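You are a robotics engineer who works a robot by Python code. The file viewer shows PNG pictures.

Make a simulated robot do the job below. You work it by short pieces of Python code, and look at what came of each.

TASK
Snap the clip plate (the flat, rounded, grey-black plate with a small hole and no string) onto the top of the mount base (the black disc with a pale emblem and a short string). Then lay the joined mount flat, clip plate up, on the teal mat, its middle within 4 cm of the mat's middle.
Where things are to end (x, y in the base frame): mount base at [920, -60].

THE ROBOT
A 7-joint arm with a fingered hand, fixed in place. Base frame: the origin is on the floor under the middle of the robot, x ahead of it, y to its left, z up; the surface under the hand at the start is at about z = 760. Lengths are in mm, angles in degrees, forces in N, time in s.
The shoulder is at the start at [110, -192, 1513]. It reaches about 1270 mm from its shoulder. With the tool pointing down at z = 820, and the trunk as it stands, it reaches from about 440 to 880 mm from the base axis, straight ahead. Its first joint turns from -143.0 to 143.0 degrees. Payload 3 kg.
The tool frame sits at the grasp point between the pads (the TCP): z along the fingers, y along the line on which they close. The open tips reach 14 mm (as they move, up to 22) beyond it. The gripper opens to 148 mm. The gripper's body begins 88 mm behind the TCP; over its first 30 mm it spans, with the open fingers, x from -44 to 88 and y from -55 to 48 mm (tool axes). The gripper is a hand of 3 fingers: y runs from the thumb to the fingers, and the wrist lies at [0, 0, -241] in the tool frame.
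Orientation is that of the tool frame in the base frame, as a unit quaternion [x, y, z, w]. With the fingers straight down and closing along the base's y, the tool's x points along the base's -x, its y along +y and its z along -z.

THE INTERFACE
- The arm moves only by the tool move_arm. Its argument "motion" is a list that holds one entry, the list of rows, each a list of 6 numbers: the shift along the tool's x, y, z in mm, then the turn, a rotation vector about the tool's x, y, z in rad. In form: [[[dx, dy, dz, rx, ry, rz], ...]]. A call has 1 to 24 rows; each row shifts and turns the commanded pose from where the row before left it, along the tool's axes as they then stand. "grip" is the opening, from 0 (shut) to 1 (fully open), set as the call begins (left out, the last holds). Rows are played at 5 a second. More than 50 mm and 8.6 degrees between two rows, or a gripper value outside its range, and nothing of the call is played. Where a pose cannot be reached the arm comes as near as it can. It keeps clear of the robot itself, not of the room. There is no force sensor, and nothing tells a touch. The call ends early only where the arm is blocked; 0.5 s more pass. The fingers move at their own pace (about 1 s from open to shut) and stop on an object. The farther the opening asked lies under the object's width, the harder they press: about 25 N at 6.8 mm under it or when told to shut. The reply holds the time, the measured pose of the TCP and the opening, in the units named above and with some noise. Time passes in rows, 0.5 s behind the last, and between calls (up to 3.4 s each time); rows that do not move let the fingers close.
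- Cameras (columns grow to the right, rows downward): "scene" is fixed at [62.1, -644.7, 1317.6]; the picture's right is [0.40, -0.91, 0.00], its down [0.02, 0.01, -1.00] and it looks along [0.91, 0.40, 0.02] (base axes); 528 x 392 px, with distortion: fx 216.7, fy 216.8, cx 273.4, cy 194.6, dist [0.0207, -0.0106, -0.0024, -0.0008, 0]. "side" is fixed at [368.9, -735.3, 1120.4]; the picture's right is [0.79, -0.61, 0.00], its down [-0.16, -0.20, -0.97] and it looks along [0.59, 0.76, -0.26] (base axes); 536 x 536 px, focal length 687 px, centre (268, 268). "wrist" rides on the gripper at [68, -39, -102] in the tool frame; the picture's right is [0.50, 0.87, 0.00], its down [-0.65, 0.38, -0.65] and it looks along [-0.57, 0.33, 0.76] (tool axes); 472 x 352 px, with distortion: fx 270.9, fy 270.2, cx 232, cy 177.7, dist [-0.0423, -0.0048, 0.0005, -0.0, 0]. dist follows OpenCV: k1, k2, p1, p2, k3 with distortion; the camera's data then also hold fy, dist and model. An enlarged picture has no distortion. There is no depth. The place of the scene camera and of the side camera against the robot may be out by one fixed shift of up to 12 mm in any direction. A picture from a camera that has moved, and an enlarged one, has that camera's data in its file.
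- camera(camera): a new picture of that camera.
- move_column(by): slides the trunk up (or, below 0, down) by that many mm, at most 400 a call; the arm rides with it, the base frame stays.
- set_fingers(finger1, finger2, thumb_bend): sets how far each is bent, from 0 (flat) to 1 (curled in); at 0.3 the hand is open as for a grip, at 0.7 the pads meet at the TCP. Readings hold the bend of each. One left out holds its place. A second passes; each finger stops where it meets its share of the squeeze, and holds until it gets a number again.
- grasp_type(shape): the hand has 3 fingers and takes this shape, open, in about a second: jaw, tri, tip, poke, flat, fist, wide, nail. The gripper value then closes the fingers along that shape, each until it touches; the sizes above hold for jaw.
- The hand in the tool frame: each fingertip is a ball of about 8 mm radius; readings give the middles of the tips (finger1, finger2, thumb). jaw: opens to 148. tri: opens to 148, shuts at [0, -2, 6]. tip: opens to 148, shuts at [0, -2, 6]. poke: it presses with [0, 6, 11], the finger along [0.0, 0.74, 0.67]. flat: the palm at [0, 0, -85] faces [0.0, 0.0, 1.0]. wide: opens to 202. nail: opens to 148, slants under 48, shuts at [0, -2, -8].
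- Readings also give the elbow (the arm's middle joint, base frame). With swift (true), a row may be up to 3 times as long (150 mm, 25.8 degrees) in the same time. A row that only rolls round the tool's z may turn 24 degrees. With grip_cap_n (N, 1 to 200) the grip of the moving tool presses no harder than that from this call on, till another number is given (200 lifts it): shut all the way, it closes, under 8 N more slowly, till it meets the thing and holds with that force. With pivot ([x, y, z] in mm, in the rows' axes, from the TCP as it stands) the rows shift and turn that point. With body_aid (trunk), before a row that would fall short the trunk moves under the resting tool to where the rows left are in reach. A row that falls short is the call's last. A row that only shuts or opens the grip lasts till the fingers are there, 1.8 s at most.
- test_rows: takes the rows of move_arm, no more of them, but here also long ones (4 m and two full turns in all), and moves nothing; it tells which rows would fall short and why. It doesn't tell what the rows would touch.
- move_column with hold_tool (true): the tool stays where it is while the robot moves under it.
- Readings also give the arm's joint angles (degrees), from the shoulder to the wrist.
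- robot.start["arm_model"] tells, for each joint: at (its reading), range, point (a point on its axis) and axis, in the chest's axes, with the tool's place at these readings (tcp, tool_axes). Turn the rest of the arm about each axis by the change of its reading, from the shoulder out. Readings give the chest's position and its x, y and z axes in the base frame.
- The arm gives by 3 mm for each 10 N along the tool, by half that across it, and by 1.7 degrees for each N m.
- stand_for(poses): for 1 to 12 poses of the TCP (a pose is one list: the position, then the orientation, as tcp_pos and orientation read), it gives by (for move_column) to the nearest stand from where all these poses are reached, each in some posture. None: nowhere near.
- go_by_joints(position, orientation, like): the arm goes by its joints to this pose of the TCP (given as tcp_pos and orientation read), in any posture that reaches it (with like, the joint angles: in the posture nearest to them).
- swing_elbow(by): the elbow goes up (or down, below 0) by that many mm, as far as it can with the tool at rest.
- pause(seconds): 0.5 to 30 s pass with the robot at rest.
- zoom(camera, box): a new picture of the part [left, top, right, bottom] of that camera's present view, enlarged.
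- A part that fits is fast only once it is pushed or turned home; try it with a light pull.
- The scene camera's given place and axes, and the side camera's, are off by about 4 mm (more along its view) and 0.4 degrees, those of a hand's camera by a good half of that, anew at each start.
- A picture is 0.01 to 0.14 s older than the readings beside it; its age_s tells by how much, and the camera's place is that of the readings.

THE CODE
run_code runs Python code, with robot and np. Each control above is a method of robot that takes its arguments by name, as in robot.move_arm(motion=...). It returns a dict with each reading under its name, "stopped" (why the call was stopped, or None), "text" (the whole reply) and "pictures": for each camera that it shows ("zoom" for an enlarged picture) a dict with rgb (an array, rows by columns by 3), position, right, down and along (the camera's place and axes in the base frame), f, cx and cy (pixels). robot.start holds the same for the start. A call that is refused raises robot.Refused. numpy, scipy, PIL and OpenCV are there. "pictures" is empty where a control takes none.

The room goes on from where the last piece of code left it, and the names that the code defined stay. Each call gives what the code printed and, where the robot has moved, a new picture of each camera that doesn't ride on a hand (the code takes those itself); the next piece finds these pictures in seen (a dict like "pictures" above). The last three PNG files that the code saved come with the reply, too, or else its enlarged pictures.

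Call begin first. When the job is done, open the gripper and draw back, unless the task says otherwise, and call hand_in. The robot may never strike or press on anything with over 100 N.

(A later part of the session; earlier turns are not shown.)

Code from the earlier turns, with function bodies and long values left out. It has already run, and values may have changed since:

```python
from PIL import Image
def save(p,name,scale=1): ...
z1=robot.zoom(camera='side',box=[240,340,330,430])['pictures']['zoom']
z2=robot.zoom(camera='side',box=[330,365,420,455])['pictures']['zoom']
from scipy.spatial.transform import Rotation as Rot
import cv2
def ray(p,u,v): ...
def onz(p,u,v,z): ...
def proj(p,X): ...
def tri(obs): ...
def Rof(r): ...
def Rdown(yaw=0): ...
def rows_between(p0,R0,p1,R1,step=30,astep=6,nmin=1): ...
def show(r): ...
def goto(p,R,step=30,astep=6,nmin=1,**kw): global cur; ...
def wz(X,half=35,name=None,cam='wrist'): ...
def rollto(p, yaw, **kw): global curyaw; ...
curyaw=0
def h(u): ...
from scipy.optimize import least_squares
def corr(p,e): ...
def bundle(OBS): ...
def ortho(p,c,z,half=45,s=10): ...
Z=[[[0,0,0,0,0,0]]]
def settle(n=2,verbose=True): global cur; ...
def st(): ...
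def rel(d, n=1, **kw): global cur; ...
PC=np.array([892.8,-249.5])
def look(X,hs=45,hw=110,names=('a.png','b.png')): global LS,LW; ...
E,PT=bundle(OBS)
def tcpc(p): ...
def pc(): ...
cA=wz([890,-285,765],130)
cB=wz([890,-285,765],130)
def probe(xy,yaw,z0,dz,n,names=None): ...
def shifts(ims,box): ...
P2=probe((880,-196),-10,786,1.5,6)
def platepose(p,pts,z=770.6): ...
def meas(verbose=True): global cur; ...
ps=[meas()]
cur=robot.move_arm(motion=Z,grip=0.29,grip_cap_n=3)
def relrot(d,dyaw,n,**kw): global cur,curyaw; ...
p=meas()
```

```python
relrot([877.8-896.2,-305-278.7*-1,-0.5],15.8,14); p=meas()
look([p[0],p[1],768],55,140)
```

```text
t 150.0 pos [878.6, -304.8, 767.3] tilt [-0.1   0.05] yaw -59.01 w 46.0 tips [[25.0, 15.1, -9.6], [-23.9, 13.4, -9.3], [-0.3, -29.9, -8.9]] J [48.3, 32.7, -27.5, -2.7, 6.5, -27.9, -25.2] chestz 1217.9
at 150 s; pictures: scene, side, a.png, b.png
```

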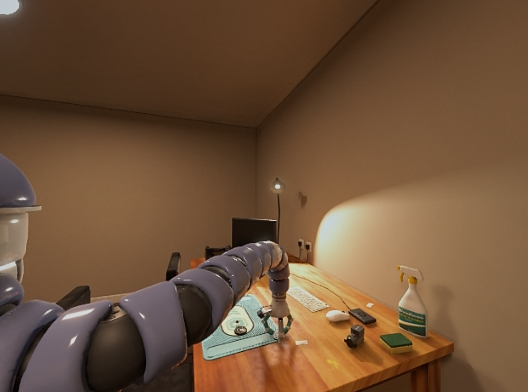

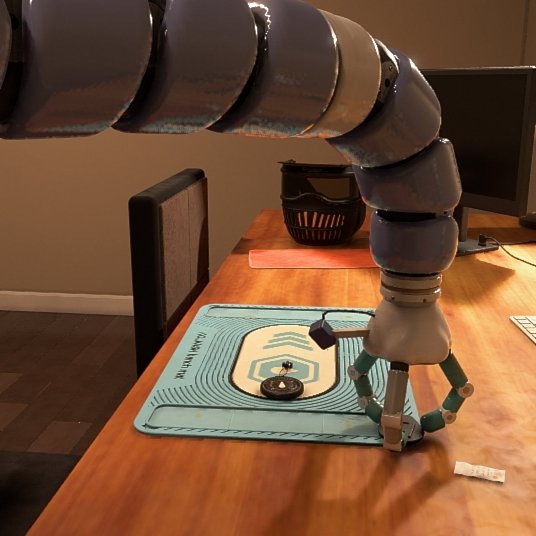

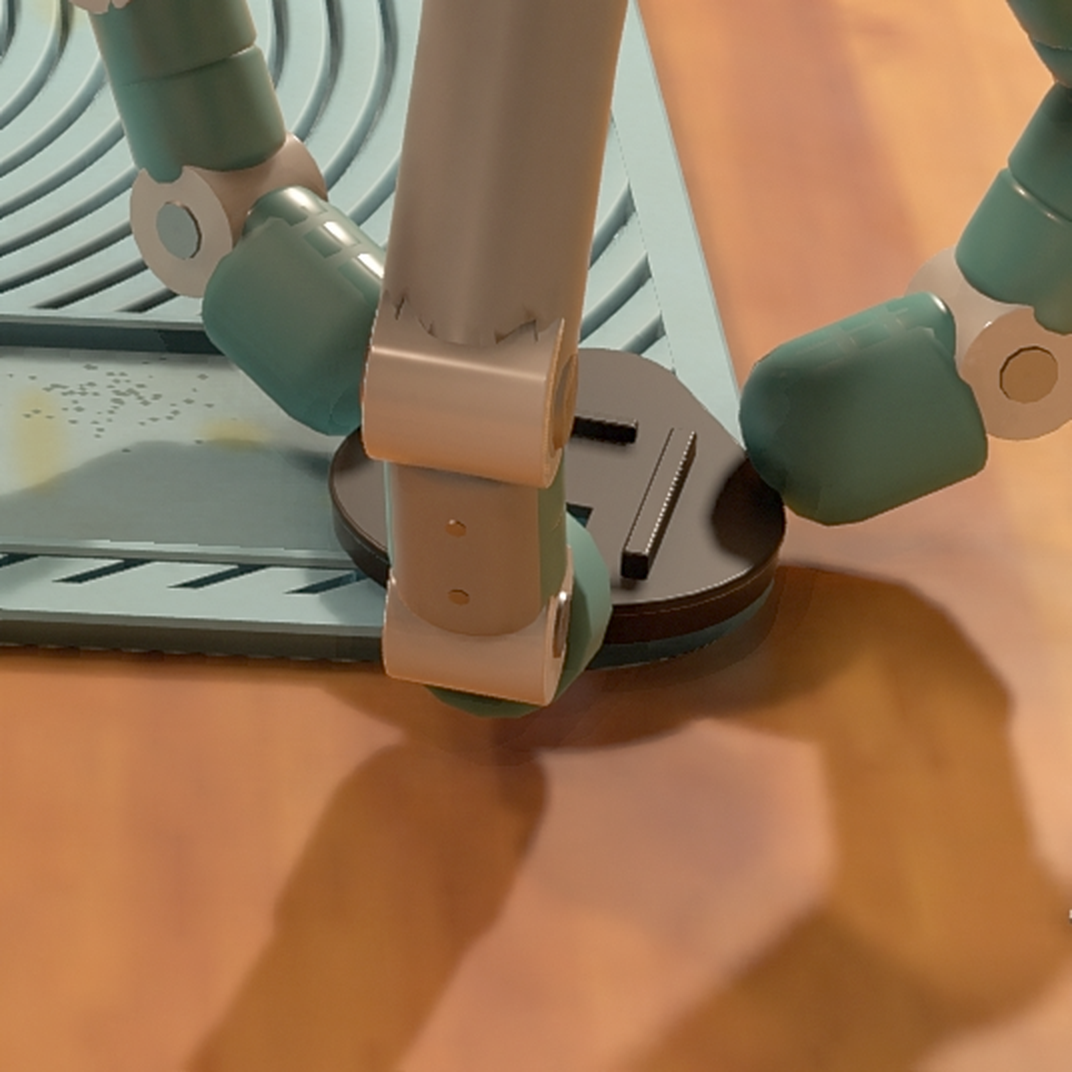

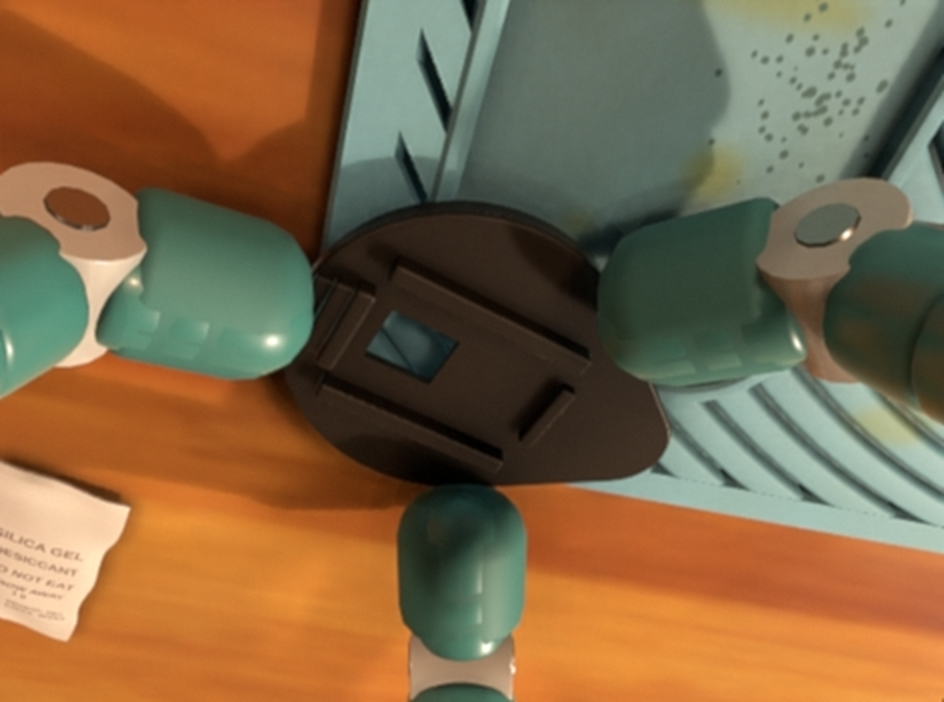

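```python
cur=robot.move_arm(motion=Z,grip=0.335,grip_cap_n=10); meas()
for i in range(3):
    rel([0,0,-2]); meas()
look([p[0],p[1],768],45,120)
```

```text
t 151.3 pos [878.5, -304.8, 767.3] tilt [-0.1   0.04] yaw -59.01 w 49.5 tips [[27.8, 15.7, -6.7], [-27.6, 17.3, -6.7], [-0.3, -32.5, -6.4]] J [48.3, 32.7, -27.5, -2.7, 6.5, -27.9, -25.1] chestz 1217.9
t 152.4 pos [878.1, -304.0, 765.8] tilt [-0.08  0.02] yaw -58.95 w 49.5 tips [[27.8, 15.7, -6.7], [-27.6, 17.3, -6.7], [-0.3, -32.5, -6.4]] J [48.4, 32.7, -27.6, -2.8, 6.5, -27.8, -25.1] chestz 1217.9
t 153.4 pos [877.9, -304.7, 762.8] tilt [-0.11  0.05] yaw -59.01 w 49.5 tips [[27.8, 15.7, -6.7], [-27.6, 17.3, -6.7], [-0.3, -32.5, -6.4]] J [48.2, 32.6, -27.5, -2.9, 6.3, -27.7, -25.2] chestz 1217.9
t 154.5 pos [878.9, -304.4, 762.3] tilt [-0.07  0.12] yaw -59.03 w 49.3 tips [[28.6, 16.2, -7.7], [-27.6, 17.3, -6.7], [-0.3, -32.5, -6.4]] J [48.1, 32.5, -27.4, -2.8, 6.3, -27.7, -25.3] chestz 1217.9
at 155 s; pictures: scene, side, a.png, b.png
```

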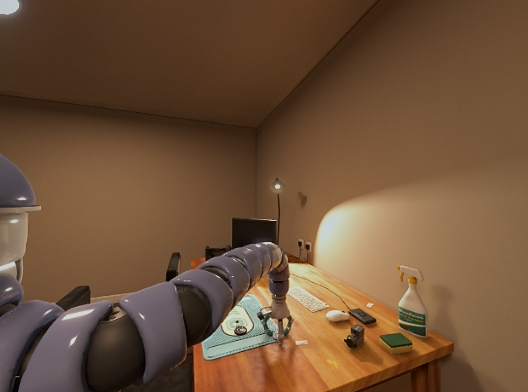

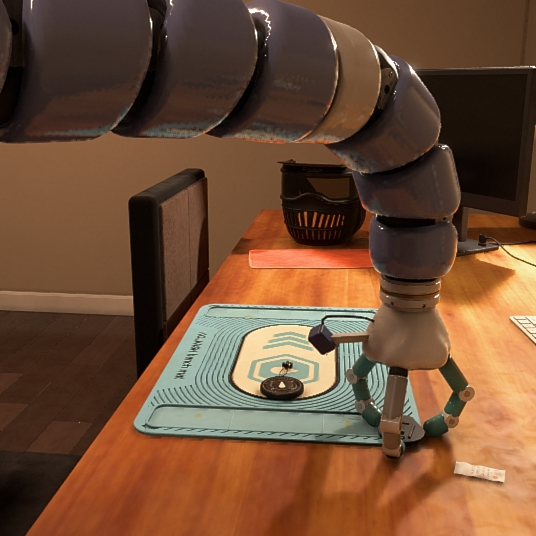

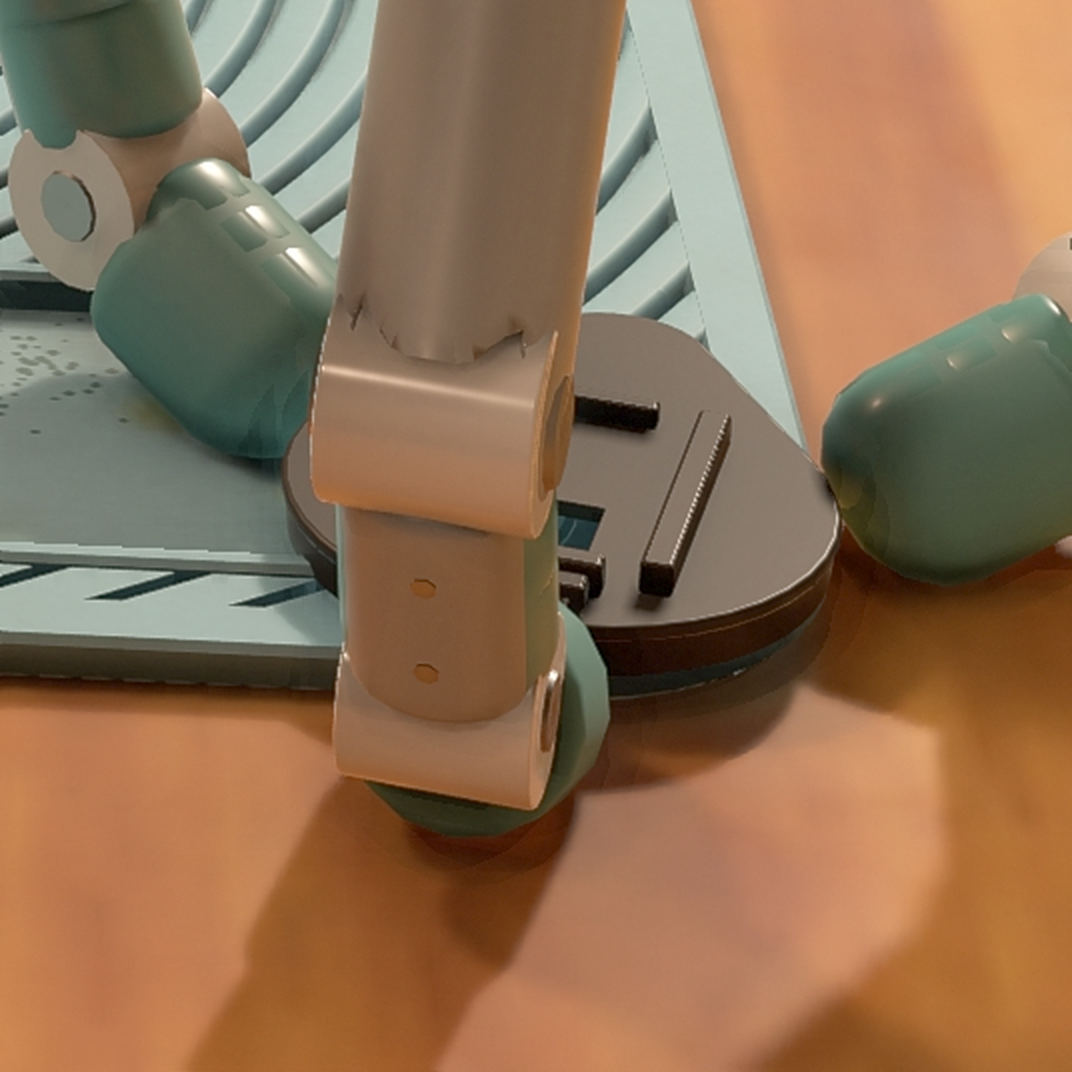

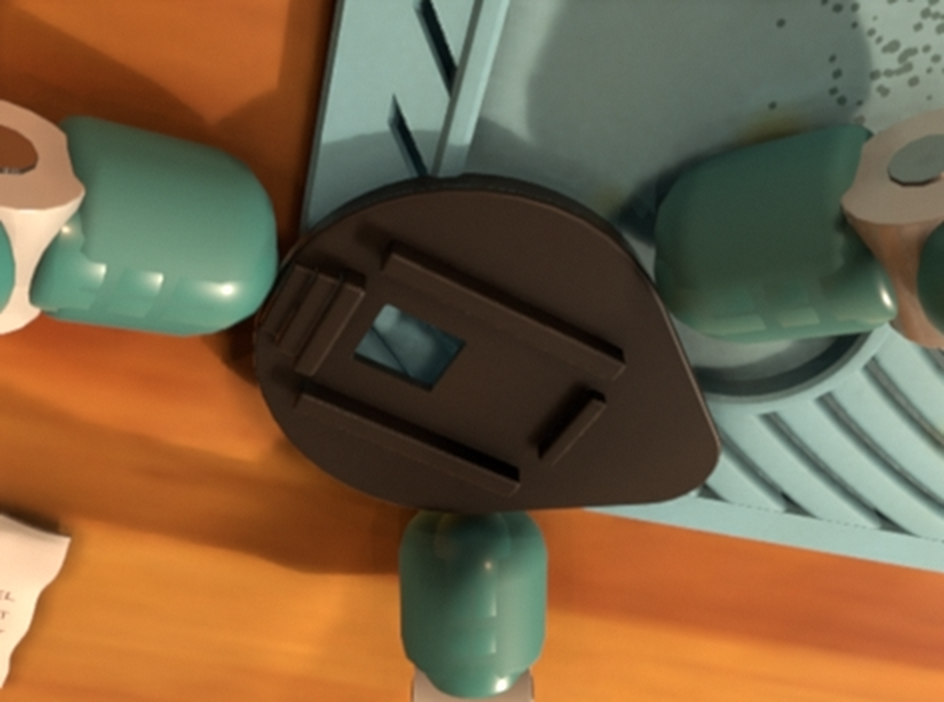

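```python
rel([0,0,-1.5]); meas()
cur=robot.move_arm(motion=Z,grip=0.27,grip_cap_n=5); meas()
LWg=wz([p[0],p[1],768],120,'c.png')
for dz in [3,4,6]:
    rel([0,0,dz],2); p=meas()
    if cur['grip_width']<43: break
look([p[0],p[1],p[2]+5],45,120)
```

```text
t 155.4 pos [878.1, -304.3, 762.1] tilt [-0.06  0.23] yaw -58.93 w 49.2 tips [[28.6, 16.2, -7.7], [-27.6, 17.3, -6.7], [-0.3, -32.5, -6.4]] J [48.1, 32.5, -27.3, -2.8, 6.3, -27.7, -25.4] chestz 1217.3
t 157.1 pos [878.4, -304.7, 759.8] tilt [-0.02  0.04] yaw -58.99 w 48.0 tips [[25.7, 14.8, -9.4], [-27.4, 15.8, -8.7], [0.0, -29.7, -7.9]] J [48.2, 32.6, -27.5, -2.9, 6.3, -27.6, -25.3] chestz 1217.3
t 158.0 pos [877.3, -304.4, 761.2] tilt [-0.07 -0.03] yaw -58.93 w 47.7 tips [[25.7, 14.8, -9.4], [-27.3, 15.4, -7.5], [0.0, -29.7, -7.9]] J [48.3, 32.6, -27.6, -2.9, 6.3, -27.6, -25.2] chestz 1217.4
t 159.2 pos [877.4, -304.3, 765.2] tilt [-0.1  -0.06] yaw -58.98 w 47.3 tips [[25.7, 14.8, -9.4], [-26.8, 15.4, -7.7], [0.0, -29.7, -7.9]] J [48.5, 32.7, -27.7, -2.8, 6.5, -27.8, -25.1] chestz 1217.4
t 160.8 pos [878.2, -304.2, 772.2] tilt [-0.07 -0.08] yaw -58.94 w 46.9 tips [[25.7, 14.8, -9.4], [-26.2, 14.8, -9.3], [0.0, -31.0, -7.2]] J [48.6, 32.8, -27.8, -2.6, 6.8, -28.1, -25.0] chestz 1217.4
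at 161 s; pictures: scene, side, c.png, a.png, b.png
```

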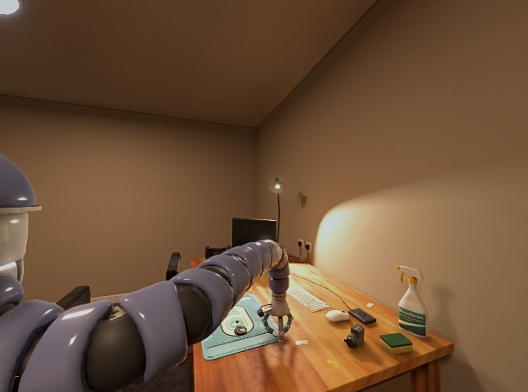

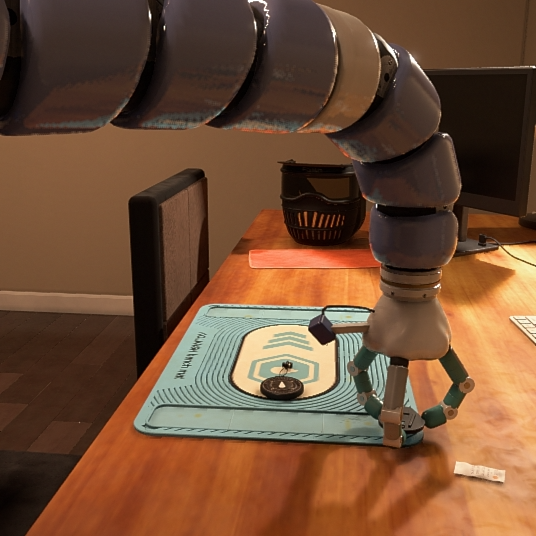

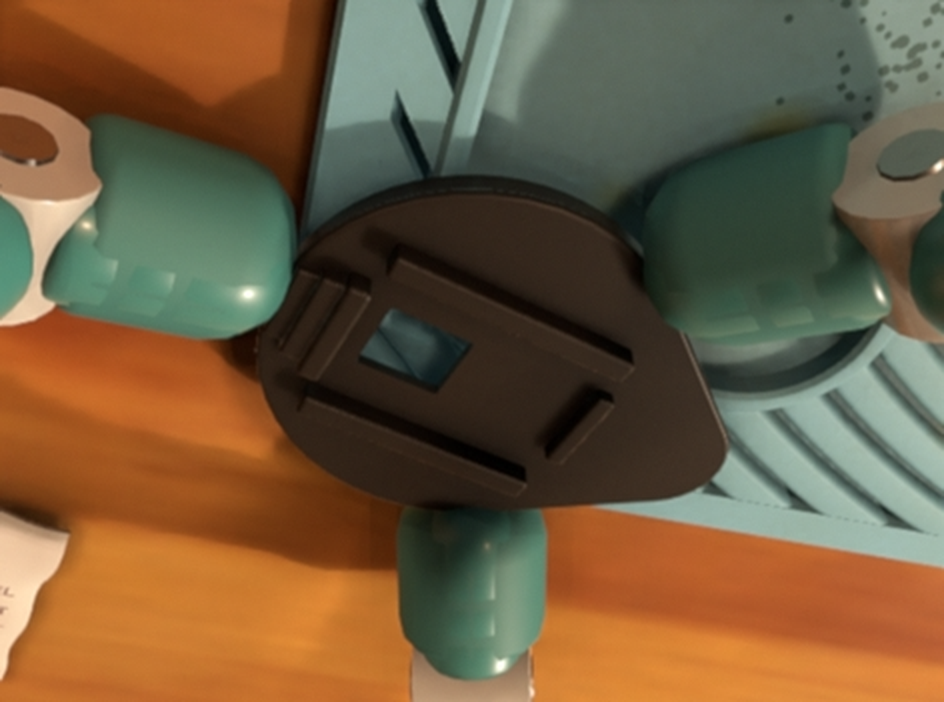

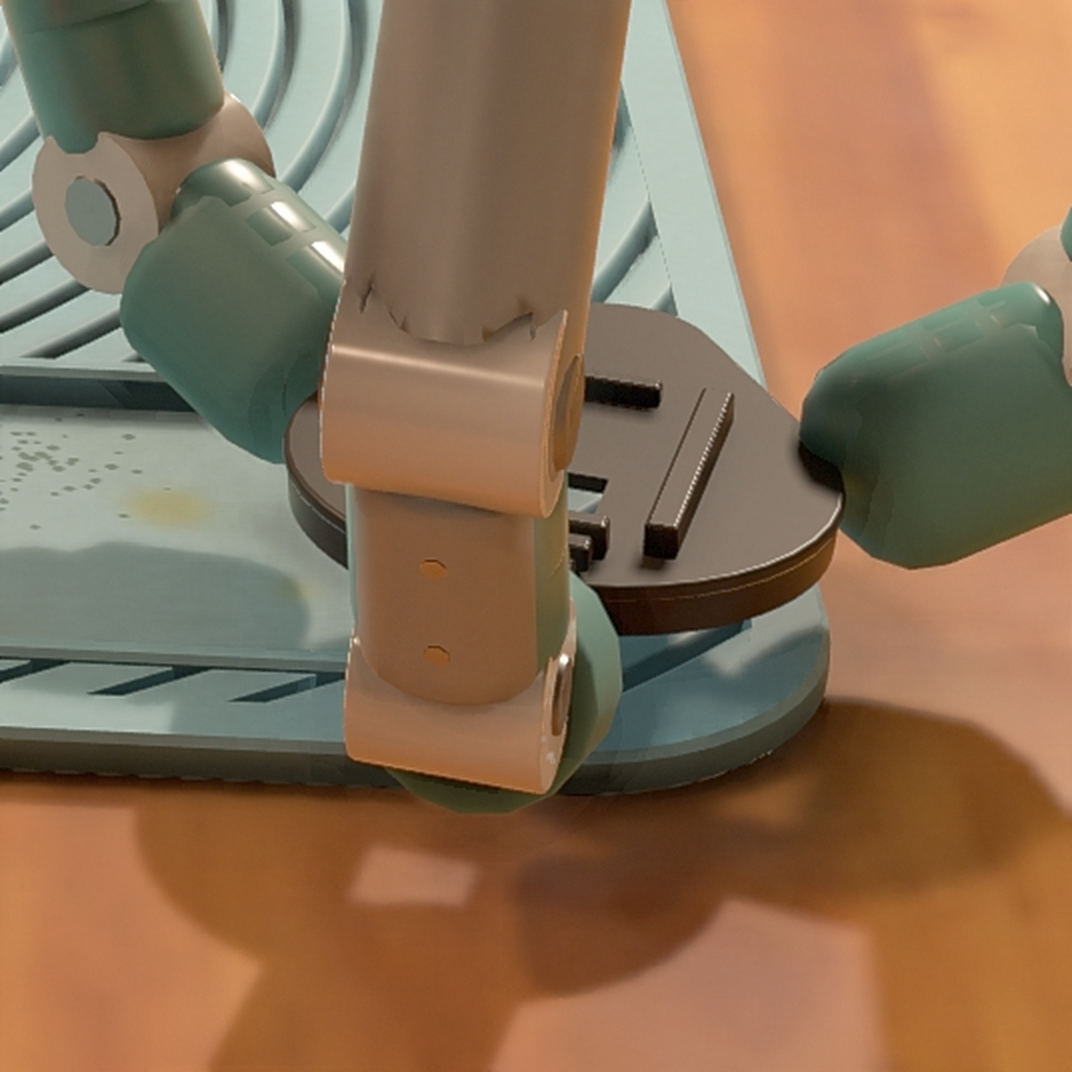

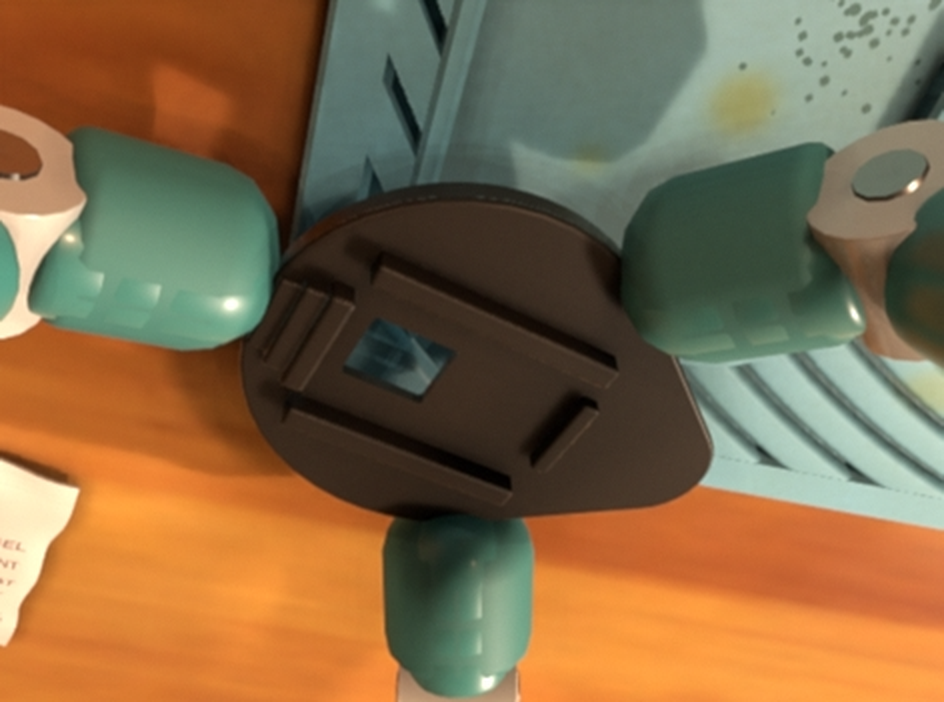

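```python
BC=np.array([845.0,-145.3])
rel([0,0,25],5); p=meas()
relrot([BC[0]-p[0],BC[1]-p[1],0],21,16); p=meas()
rel([BC[0]-p[0],BC[1]-p[1],786-p[2]],4); p=meas()
look([*BC,783],45,120)
```

```text
t 162.8 pos [878.3, -304.8, 797.2] tilt [-0.09 -0.06] yaw -58.98 w 46.6 tips [[24.4, 14.7, -9.3], [-25.8, 13.8, -8.1], [0.0, -31.0, -7.2]] J [49.9, 33.3, -28.5, -2.0, 8.1, -29.1, -24.7] chestz 1217.4
t 167.0 pos [844.4, -146.0, 795.6] tilt [-0.17  0.1 ] yaw -37.84 w 47.2 tips [[25.8, 14.7, -8.8], [-26.3, 13.8, -9.0], [0.2, -29.6, -8.0]] J [49.9, 33.0, -36.0, -0.9, 8.5, -29.8, -30.4] chestz 1217.4
t 168.6 pos [845.6, -144.9, 787.2] tilt [-0.25  0.12] yaw -37.81 w 44.0 tips [[25.8, 14.7, -8.8], [-24.8, 14.6, -8.7], [0.2, -29.6, -8.0]] J [49.5, 32.9, -35.8, -1.1, 8.3, -29.4, -30.4] chestz 1217.4
at 169 s; pictures: scene, side, a.png, b.png
```

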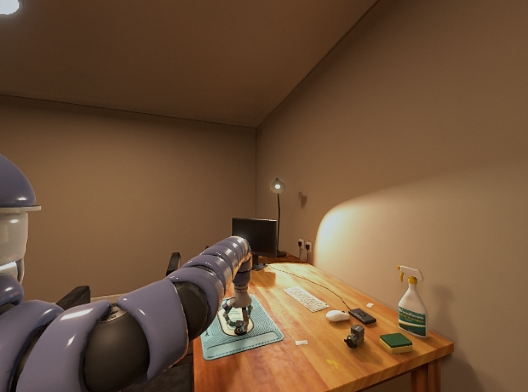

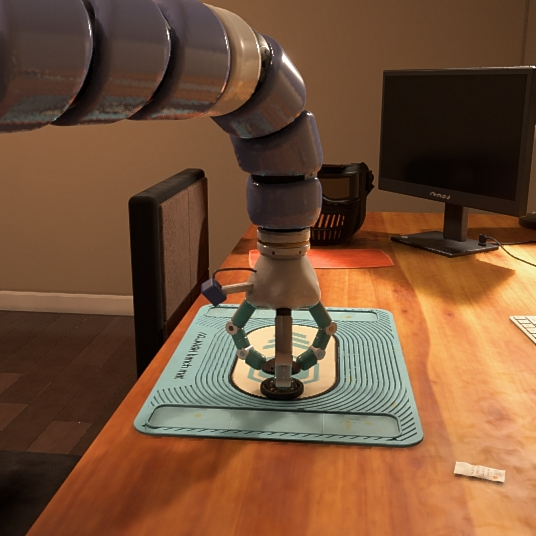

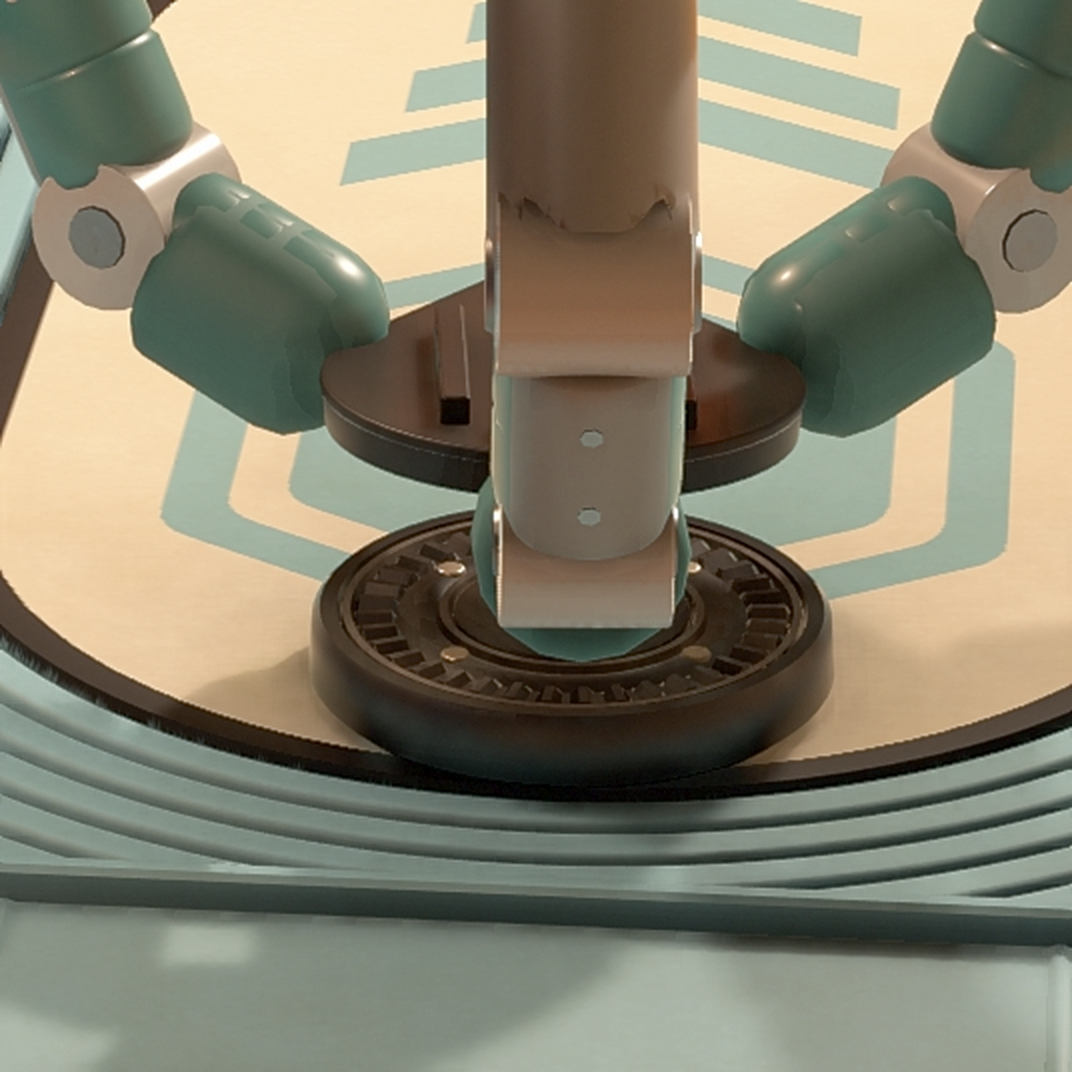

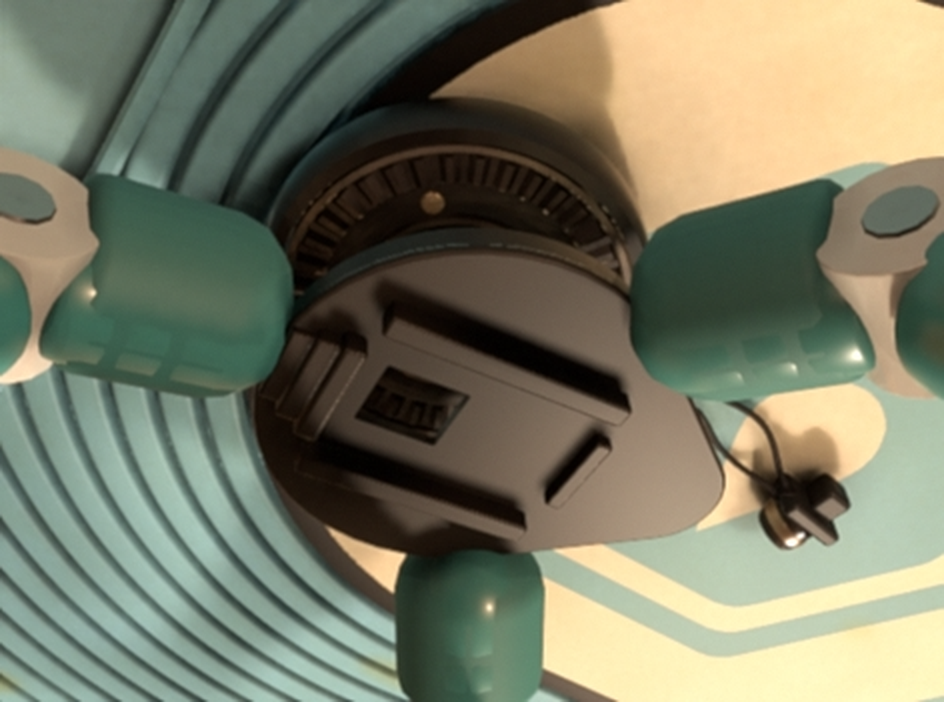

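```python
# correct the side camera with the base's bolts, the plate's first place and the mat's dots
def fit_side():
    o=[(z1,'P',191,291),(z1,'S',309,292),(z1,'Q',191,248),(z1,'R',307,247),(z1,'T',249,248),
       (z2,'C',100+496/3,170+281/3),(z2,'B',100+402/3,170+230/3),(z2,'m3',100+314/3,170+549/3),(z2,'m2',100+182/3,170+567/3)]
    o=[(z1,'P',191,291),(z1,'S',309,292),(z1,'Q',191,248),(z1,'R',307,247),(z2,'m3',100+314/3,170+549/3),(z2,'m2',100+182/3,170+567/3),(z2,'C',100+402/3,170+230/3),(z2,'D',100+496/3,170+281/3)]
    def f(e): return np.concatenate([proj(corr(p,e),PT[k])[0]-[u,v] for p,k,u,v in o]+[e/[8,8,8,.4,.4,.4]])
    s=least_squares(f,np.zeros(6)); print(s.x.round(2),s.fun.round(1)); return s.x
ES=fit_side()
def circ(c,r,n=90,a0=0,a1=360):
    a=np.radians(np.linspace(a0,a1,n));return np.stack([c[0]+r*np.cos(a),c[1]+r*np.sin(a),np.full(n,c[2])],1)
def platemodel(c,ang,tx=0,ty=0):
    R=Rot.from_rotvec(np.radians([tx,ty,0]))*Rot.from_euler('z',ang,degrees=True)
    out=np.vstack([circ([0,0,0],24.3,70,56,304),circ([27.7,0,0],8.3,12,-56,56)])
    hole=np.array([[-12.1,-4.3,0],[-12.1,4.3,0],[-1.8,4.3,0],[-1.8,-4.3,0]])
    return R.apply(out)+c,R.apply(hole)+c
def overlay(p,e,sets,scale=2,g=0.6):
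    im=(255*(np.asarray(p['rgb'])/255.)**g).astype(np.uint8); im=cv2.resize(im,None,fx=scale,fy=scale,interpolation=cv2.INTER_CUBIC)
    for X,col in sets:
        for u,v in (proj(corr(p,e),X)+0.5)*scale-0.5: cv2.circle(im,(int(round(u)),int(round(v))),1,col,-1)
    return im
wp=dict(A=(355,412),B=(388,368),C=(469,400),D=(437,446))
sp=[(321,383),(325,402),(345,422),(380,437),(430,449),(480,455),(700,453),(750,441),(785,424),(804,402),(805,388)]
def fitplate(LW,wp,LS,sp,x0):
    cw=corr(LW,E);cs=corr(LS,ES)
    def f(x):
        out,hole=platemodel(x[:3],x[3])
        r=[(proj(cw,hole)-[[h(a),h(b)] for a,b in [wp[k] for k in 'ABCD']]).ravel()/4]
        r.append([np.linalg.norm(onz(cs,h(u),h(v),x[2])[:2]-x[:2])-24.3 for u,v in sp])
        return np.concatenate(r)
    s=least_squares(f,x0);print(s.x.round(2),s.fun.round(1));return s.x
x=fitplate(LW,wp,LS,sp,[845,-145,797,52])
out,hole=platemodel(x[:3],x[3])
sets=[(out,(255,0,0)),(hole,(255,255,0)),(circ([*BC,775],23.3),(0,255,0)),(np.array([PT[k] for k in 'PQRS']),(0,255,255))]
Image.fromarray(overlay(LS,ES,sets)).save('a.png');Image.fromarray(overlay(LW,E,sets,3)).save('b.png')
```

```text
[-4.63 -2.46 -3.33 -0.19  0.16  0.34] [-0.4  0.4  2.7 -2.  -1.9  0.4  0.2  1.2 -0.5  0.2 -0.8 -0.4  0.  -1.
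  0.8  1.2 -0.6 -0.3 -0.4 -0.5  0.4  0.8]
[ 844.26 -144.99  800.39   47.32] [-0.4  0.7  0.6 -0.1  0.3  1.2 -1.   1.3  0.   0.6  0.7  0.  -1.  -2.
 -0.1  0.8  1.1  0.7  0.1]
at 169 s; pictures: a.png, b.png
```

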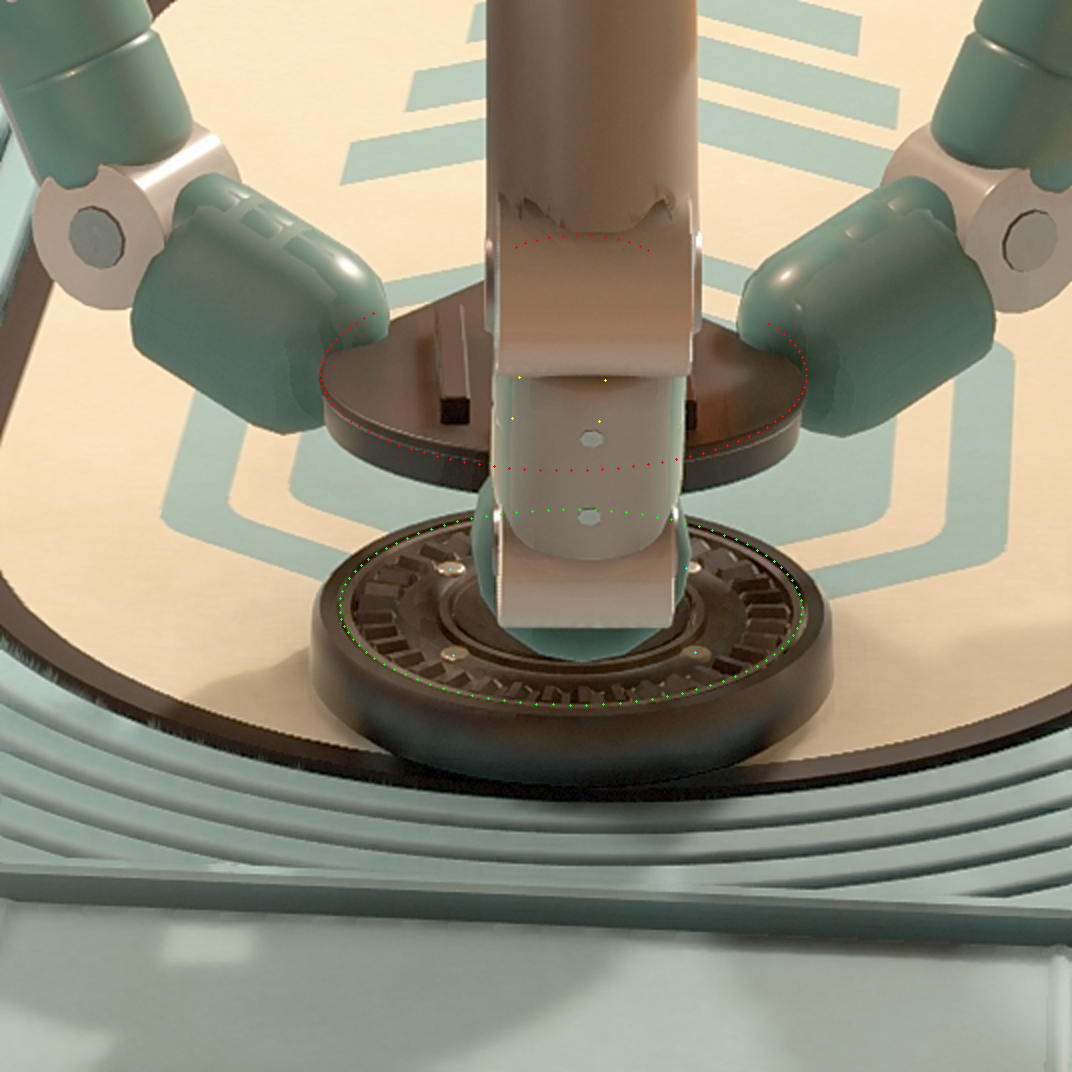

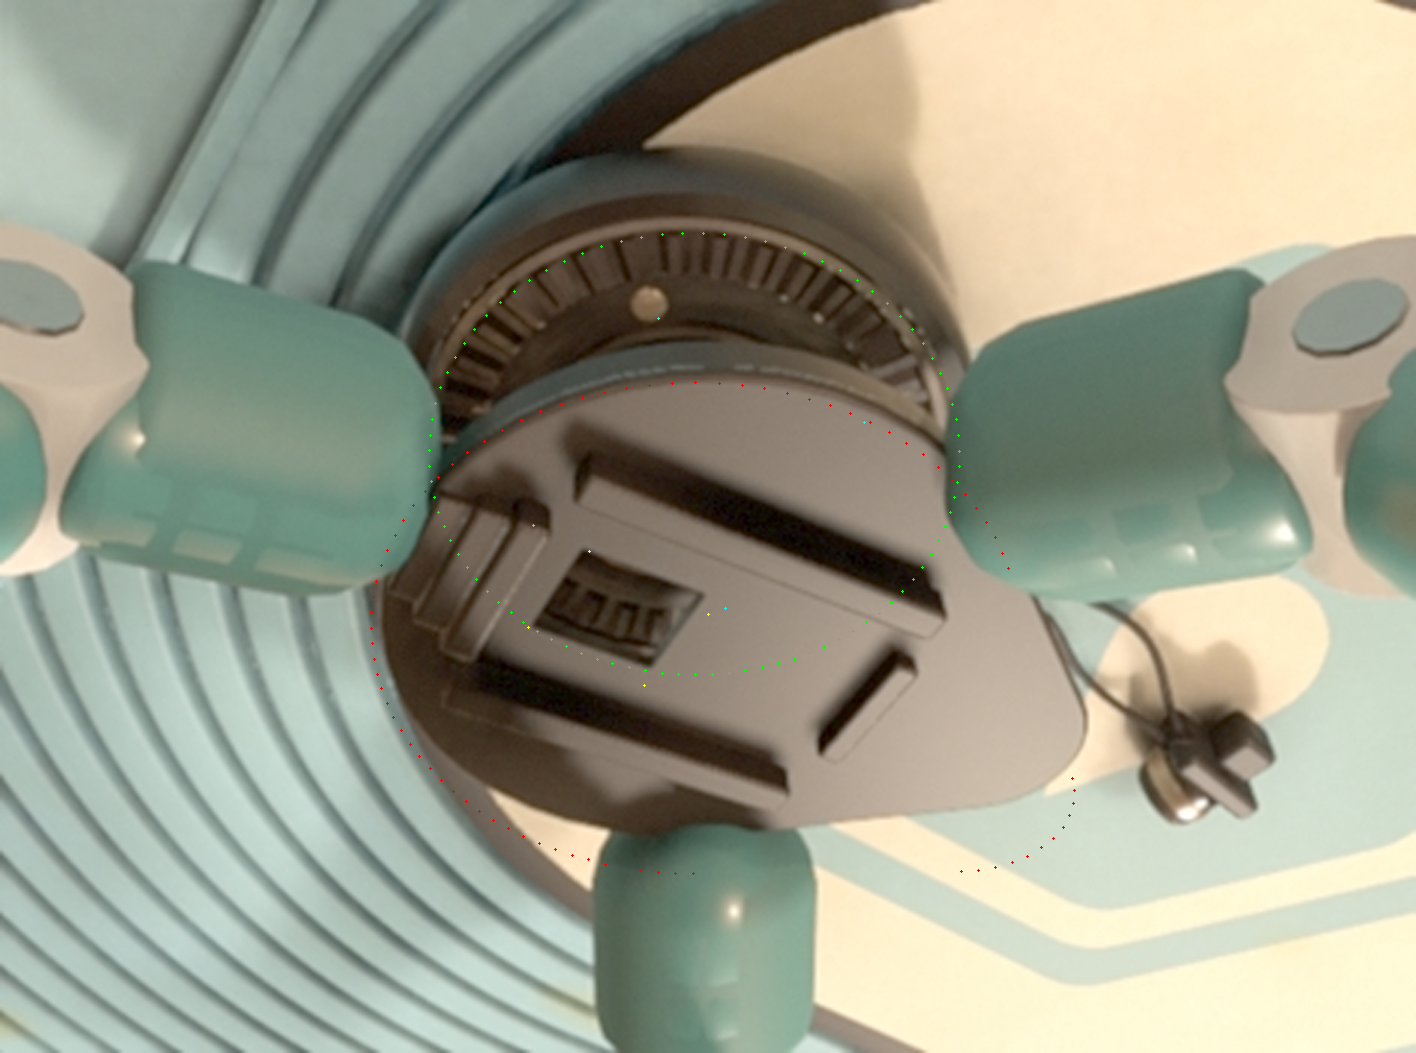

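```python
def tear_sd(P):
    # signed distance to the teardrop outline in the plate's frame
    r1,r2,L=24.3,8.3,27.7
    x,y=P[0],abs(P[1]); b=(r1-r2)/L;a=np.sqrt(1-b*b);k=-b*y+a*x
    if k<0: return np.hypot(x,y)-r1
    if k>a*L: return np.hypot(x-L,y)-r2
    return a*y+b*x-r1
def fitplate2(LW,wp,wo,LS,sp,x0,cw=None):
    cw=cw or corr(LW,E);cs=corr(LS,ES)
    def loc(p,u,v,x):
        R=Rot.from_rotvec(np.radians([x[4],x[5],0]))*Rot.from_euler('z',x[3],degrees=True)
        o,d=ray(p,u,v);o=R.inv().apply(o-x[:3]);d=R.inv().apply(d);return o-d*o[2]/d[2]
    def f(x):
        hole=platemodel([0,0,0],0)[1]
        r=[(loc(cw,h(wp[k][0]),h(wp[k][1]),x)-hole[i])[:2] for i,k in enumerate('ABCD')] if wp else []
        r.append([tear_sd(loc(cw,u,v,x)) for u,v in wo])
        r.append([0.6*tear_sd(loc(cs,h(u),h(v),x)) for u,v in sp])
        return np.concatenate(r)
    s=least_squares(f,x0);print(s.x.round(2),s.fun.round(1));return s.x
wo=[((u+.5)/3-.5,(v+.5)/3-.5) for u,v in [(437,483),(480,440),(560,398),(640,379),(720,376),(800,390),(880,420),(940,455),(383,600),(390,670),(420,730),(480,785),(560,818),(620,828),(830,824),(990,808),(1050,785),(1080,745),(1086,710),(1075,670),(1040,600)]]
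# shift the wrist camera so that the base's bolt fits (its pose reading is noisy)
cw=corr(LW,E); dB=PT['P']-onz(cw,h(433),h(202),PT['P'][2]); print('bolt shift',dB.round(2))
cw['position']=cw['position']+dB
x=fitplate2(LW,wp,wo,LS,sp,[845,-145,799,52,0,0],cw)
print('normal',Rot.from_rotvec(np.radians([x[4],x[5],0])).apply([0,0,1]).round(3))
out,hole=platemodel(x[:3],x[3],x[4],x[5])
sets=[(out,(255,0,0)),(hole,(255,255,0)),(circ([*BC,775],23.3),(0,255,0)),(np.array([PT[k] for k in 'PQRS']),(0,255,255))]
Image.fromarray(overlay(LS,ES,sets)).save('a.png');Image.fromarray(overlay(cw,np.zeros(6),sets,3)).save('b.png')
```

```text
bolt shift [1.42 0.46 0.  ]
[ 845.36 -144.02  798.25   52.62   -2.74    4.25] [-0.3  0.5  0.1 -0.5  0.  -0.7  0.3 -0.2 -0.1  0.3  0.3  0.1 -0.2 -0.6
 -0.8 -0.6 -0.3 -0.3 -0.1  0.1 -0.2 -0.7  0.   0.3 -0.  -0.6  0.   0.5
  0.2  0.1  0.4  0.7  0.6  0.2 -0.4 -0.4 -0.2 -0.2 -0.2 -0.1]
normal [0.074 0.048 0.996]
at 169 s; pictures: a.png, b.png
```

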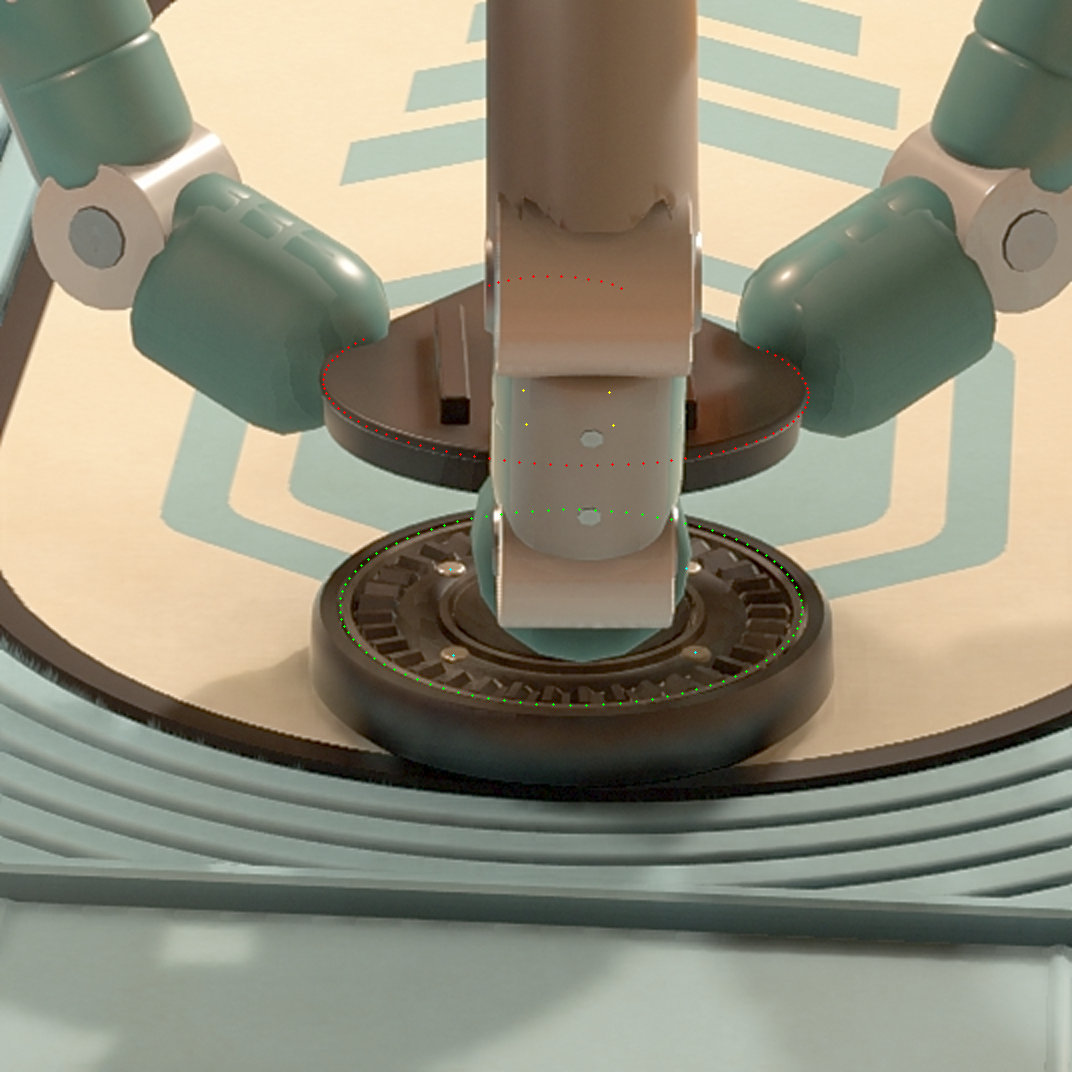

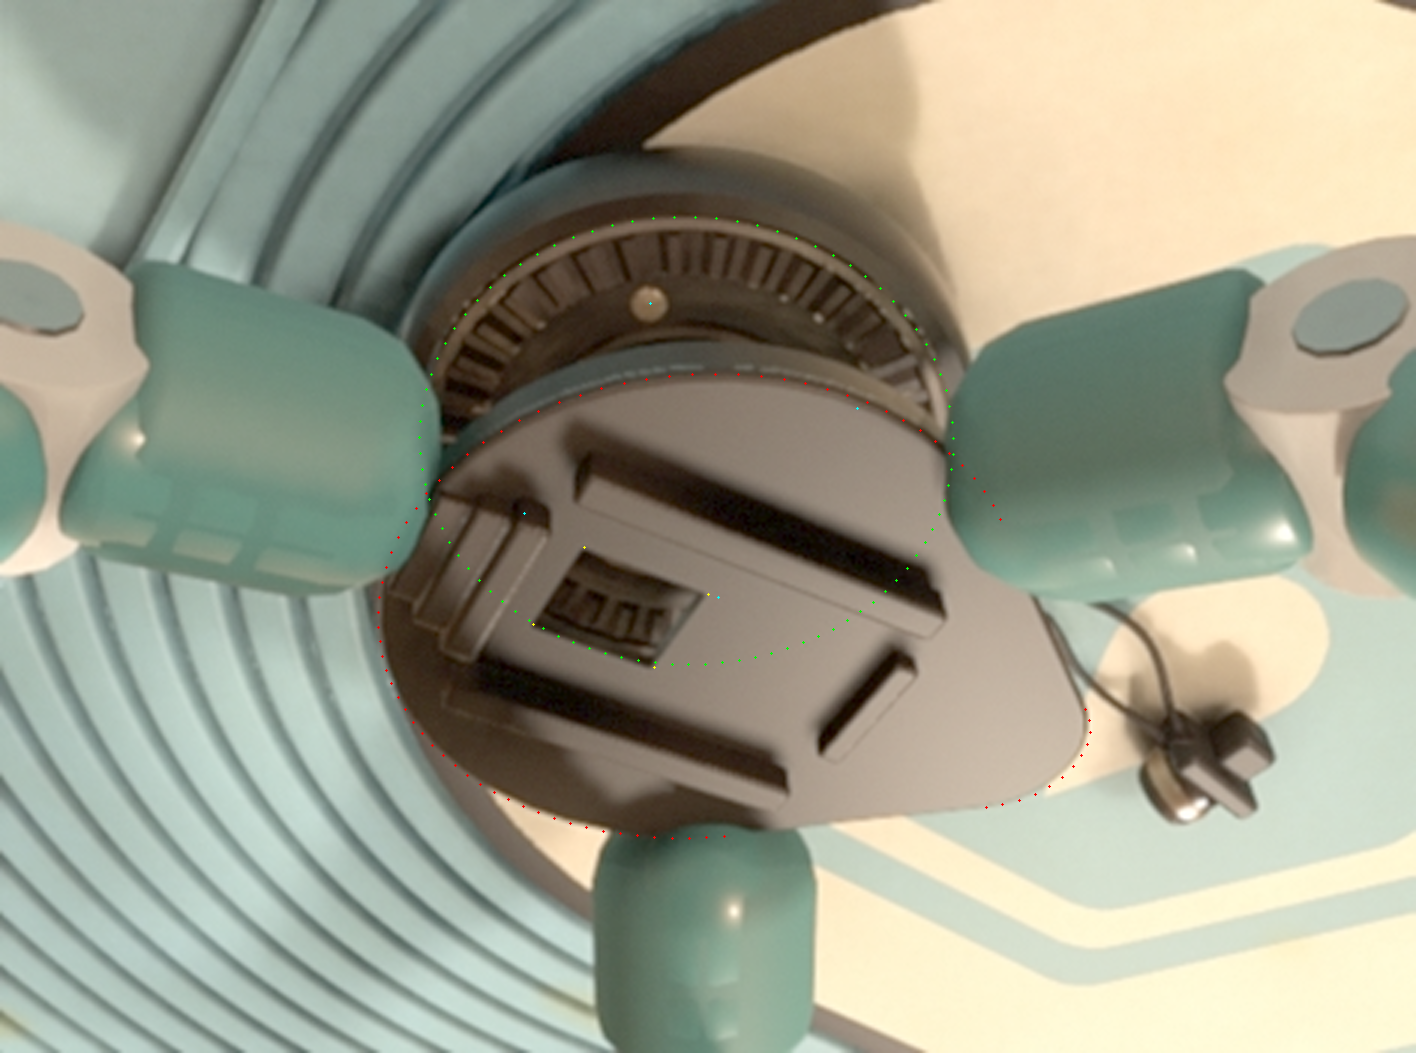

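```python
def relpose(d,rvdeg,n,piv=None,**kw):
    global cur
    R0=Rof(cur);dR=Rot.from_rotvec(np.radians(rvdeg));R1=dR*R0
    d=np.array(d,float)
    if piv is not None:
        piv=np.array(piv,float); d=d+piv-dR.apply(piv)
    rows=rows_between([0,0,0],R0,d,R1,step=1e9,astep=1e9,nmin=n)
    cur=robot.move_arm(motion=[rows],**kw)
    if cur['stopped']: print('STOPPED',cur['stopped'])
    for l in cur['text'].split('\n'):
        if 'reach' in l: print('  !!',l)
relpose([0.3,-1.1,-13],[2.74,-4.25,0],6,piv=[0,0,9]); p=meas()
look([*BC,780],45,120)
```

```text
t 172.5 pos [845.3, -145.1, 775.1] tilt [4.15 2.47] yaw -37.69 w 43.3 tips [[25.8, 14.7, -8.8], [-25.2, 14.1, -7.7], [0.2, -31.0, -7.2]] J [43.5, 18.0, -36.0, 12.1, -37.1, -38.2, -48.3] chestz 1217.3
at 173 s; pictures: scene, side, a.png, b.png
```

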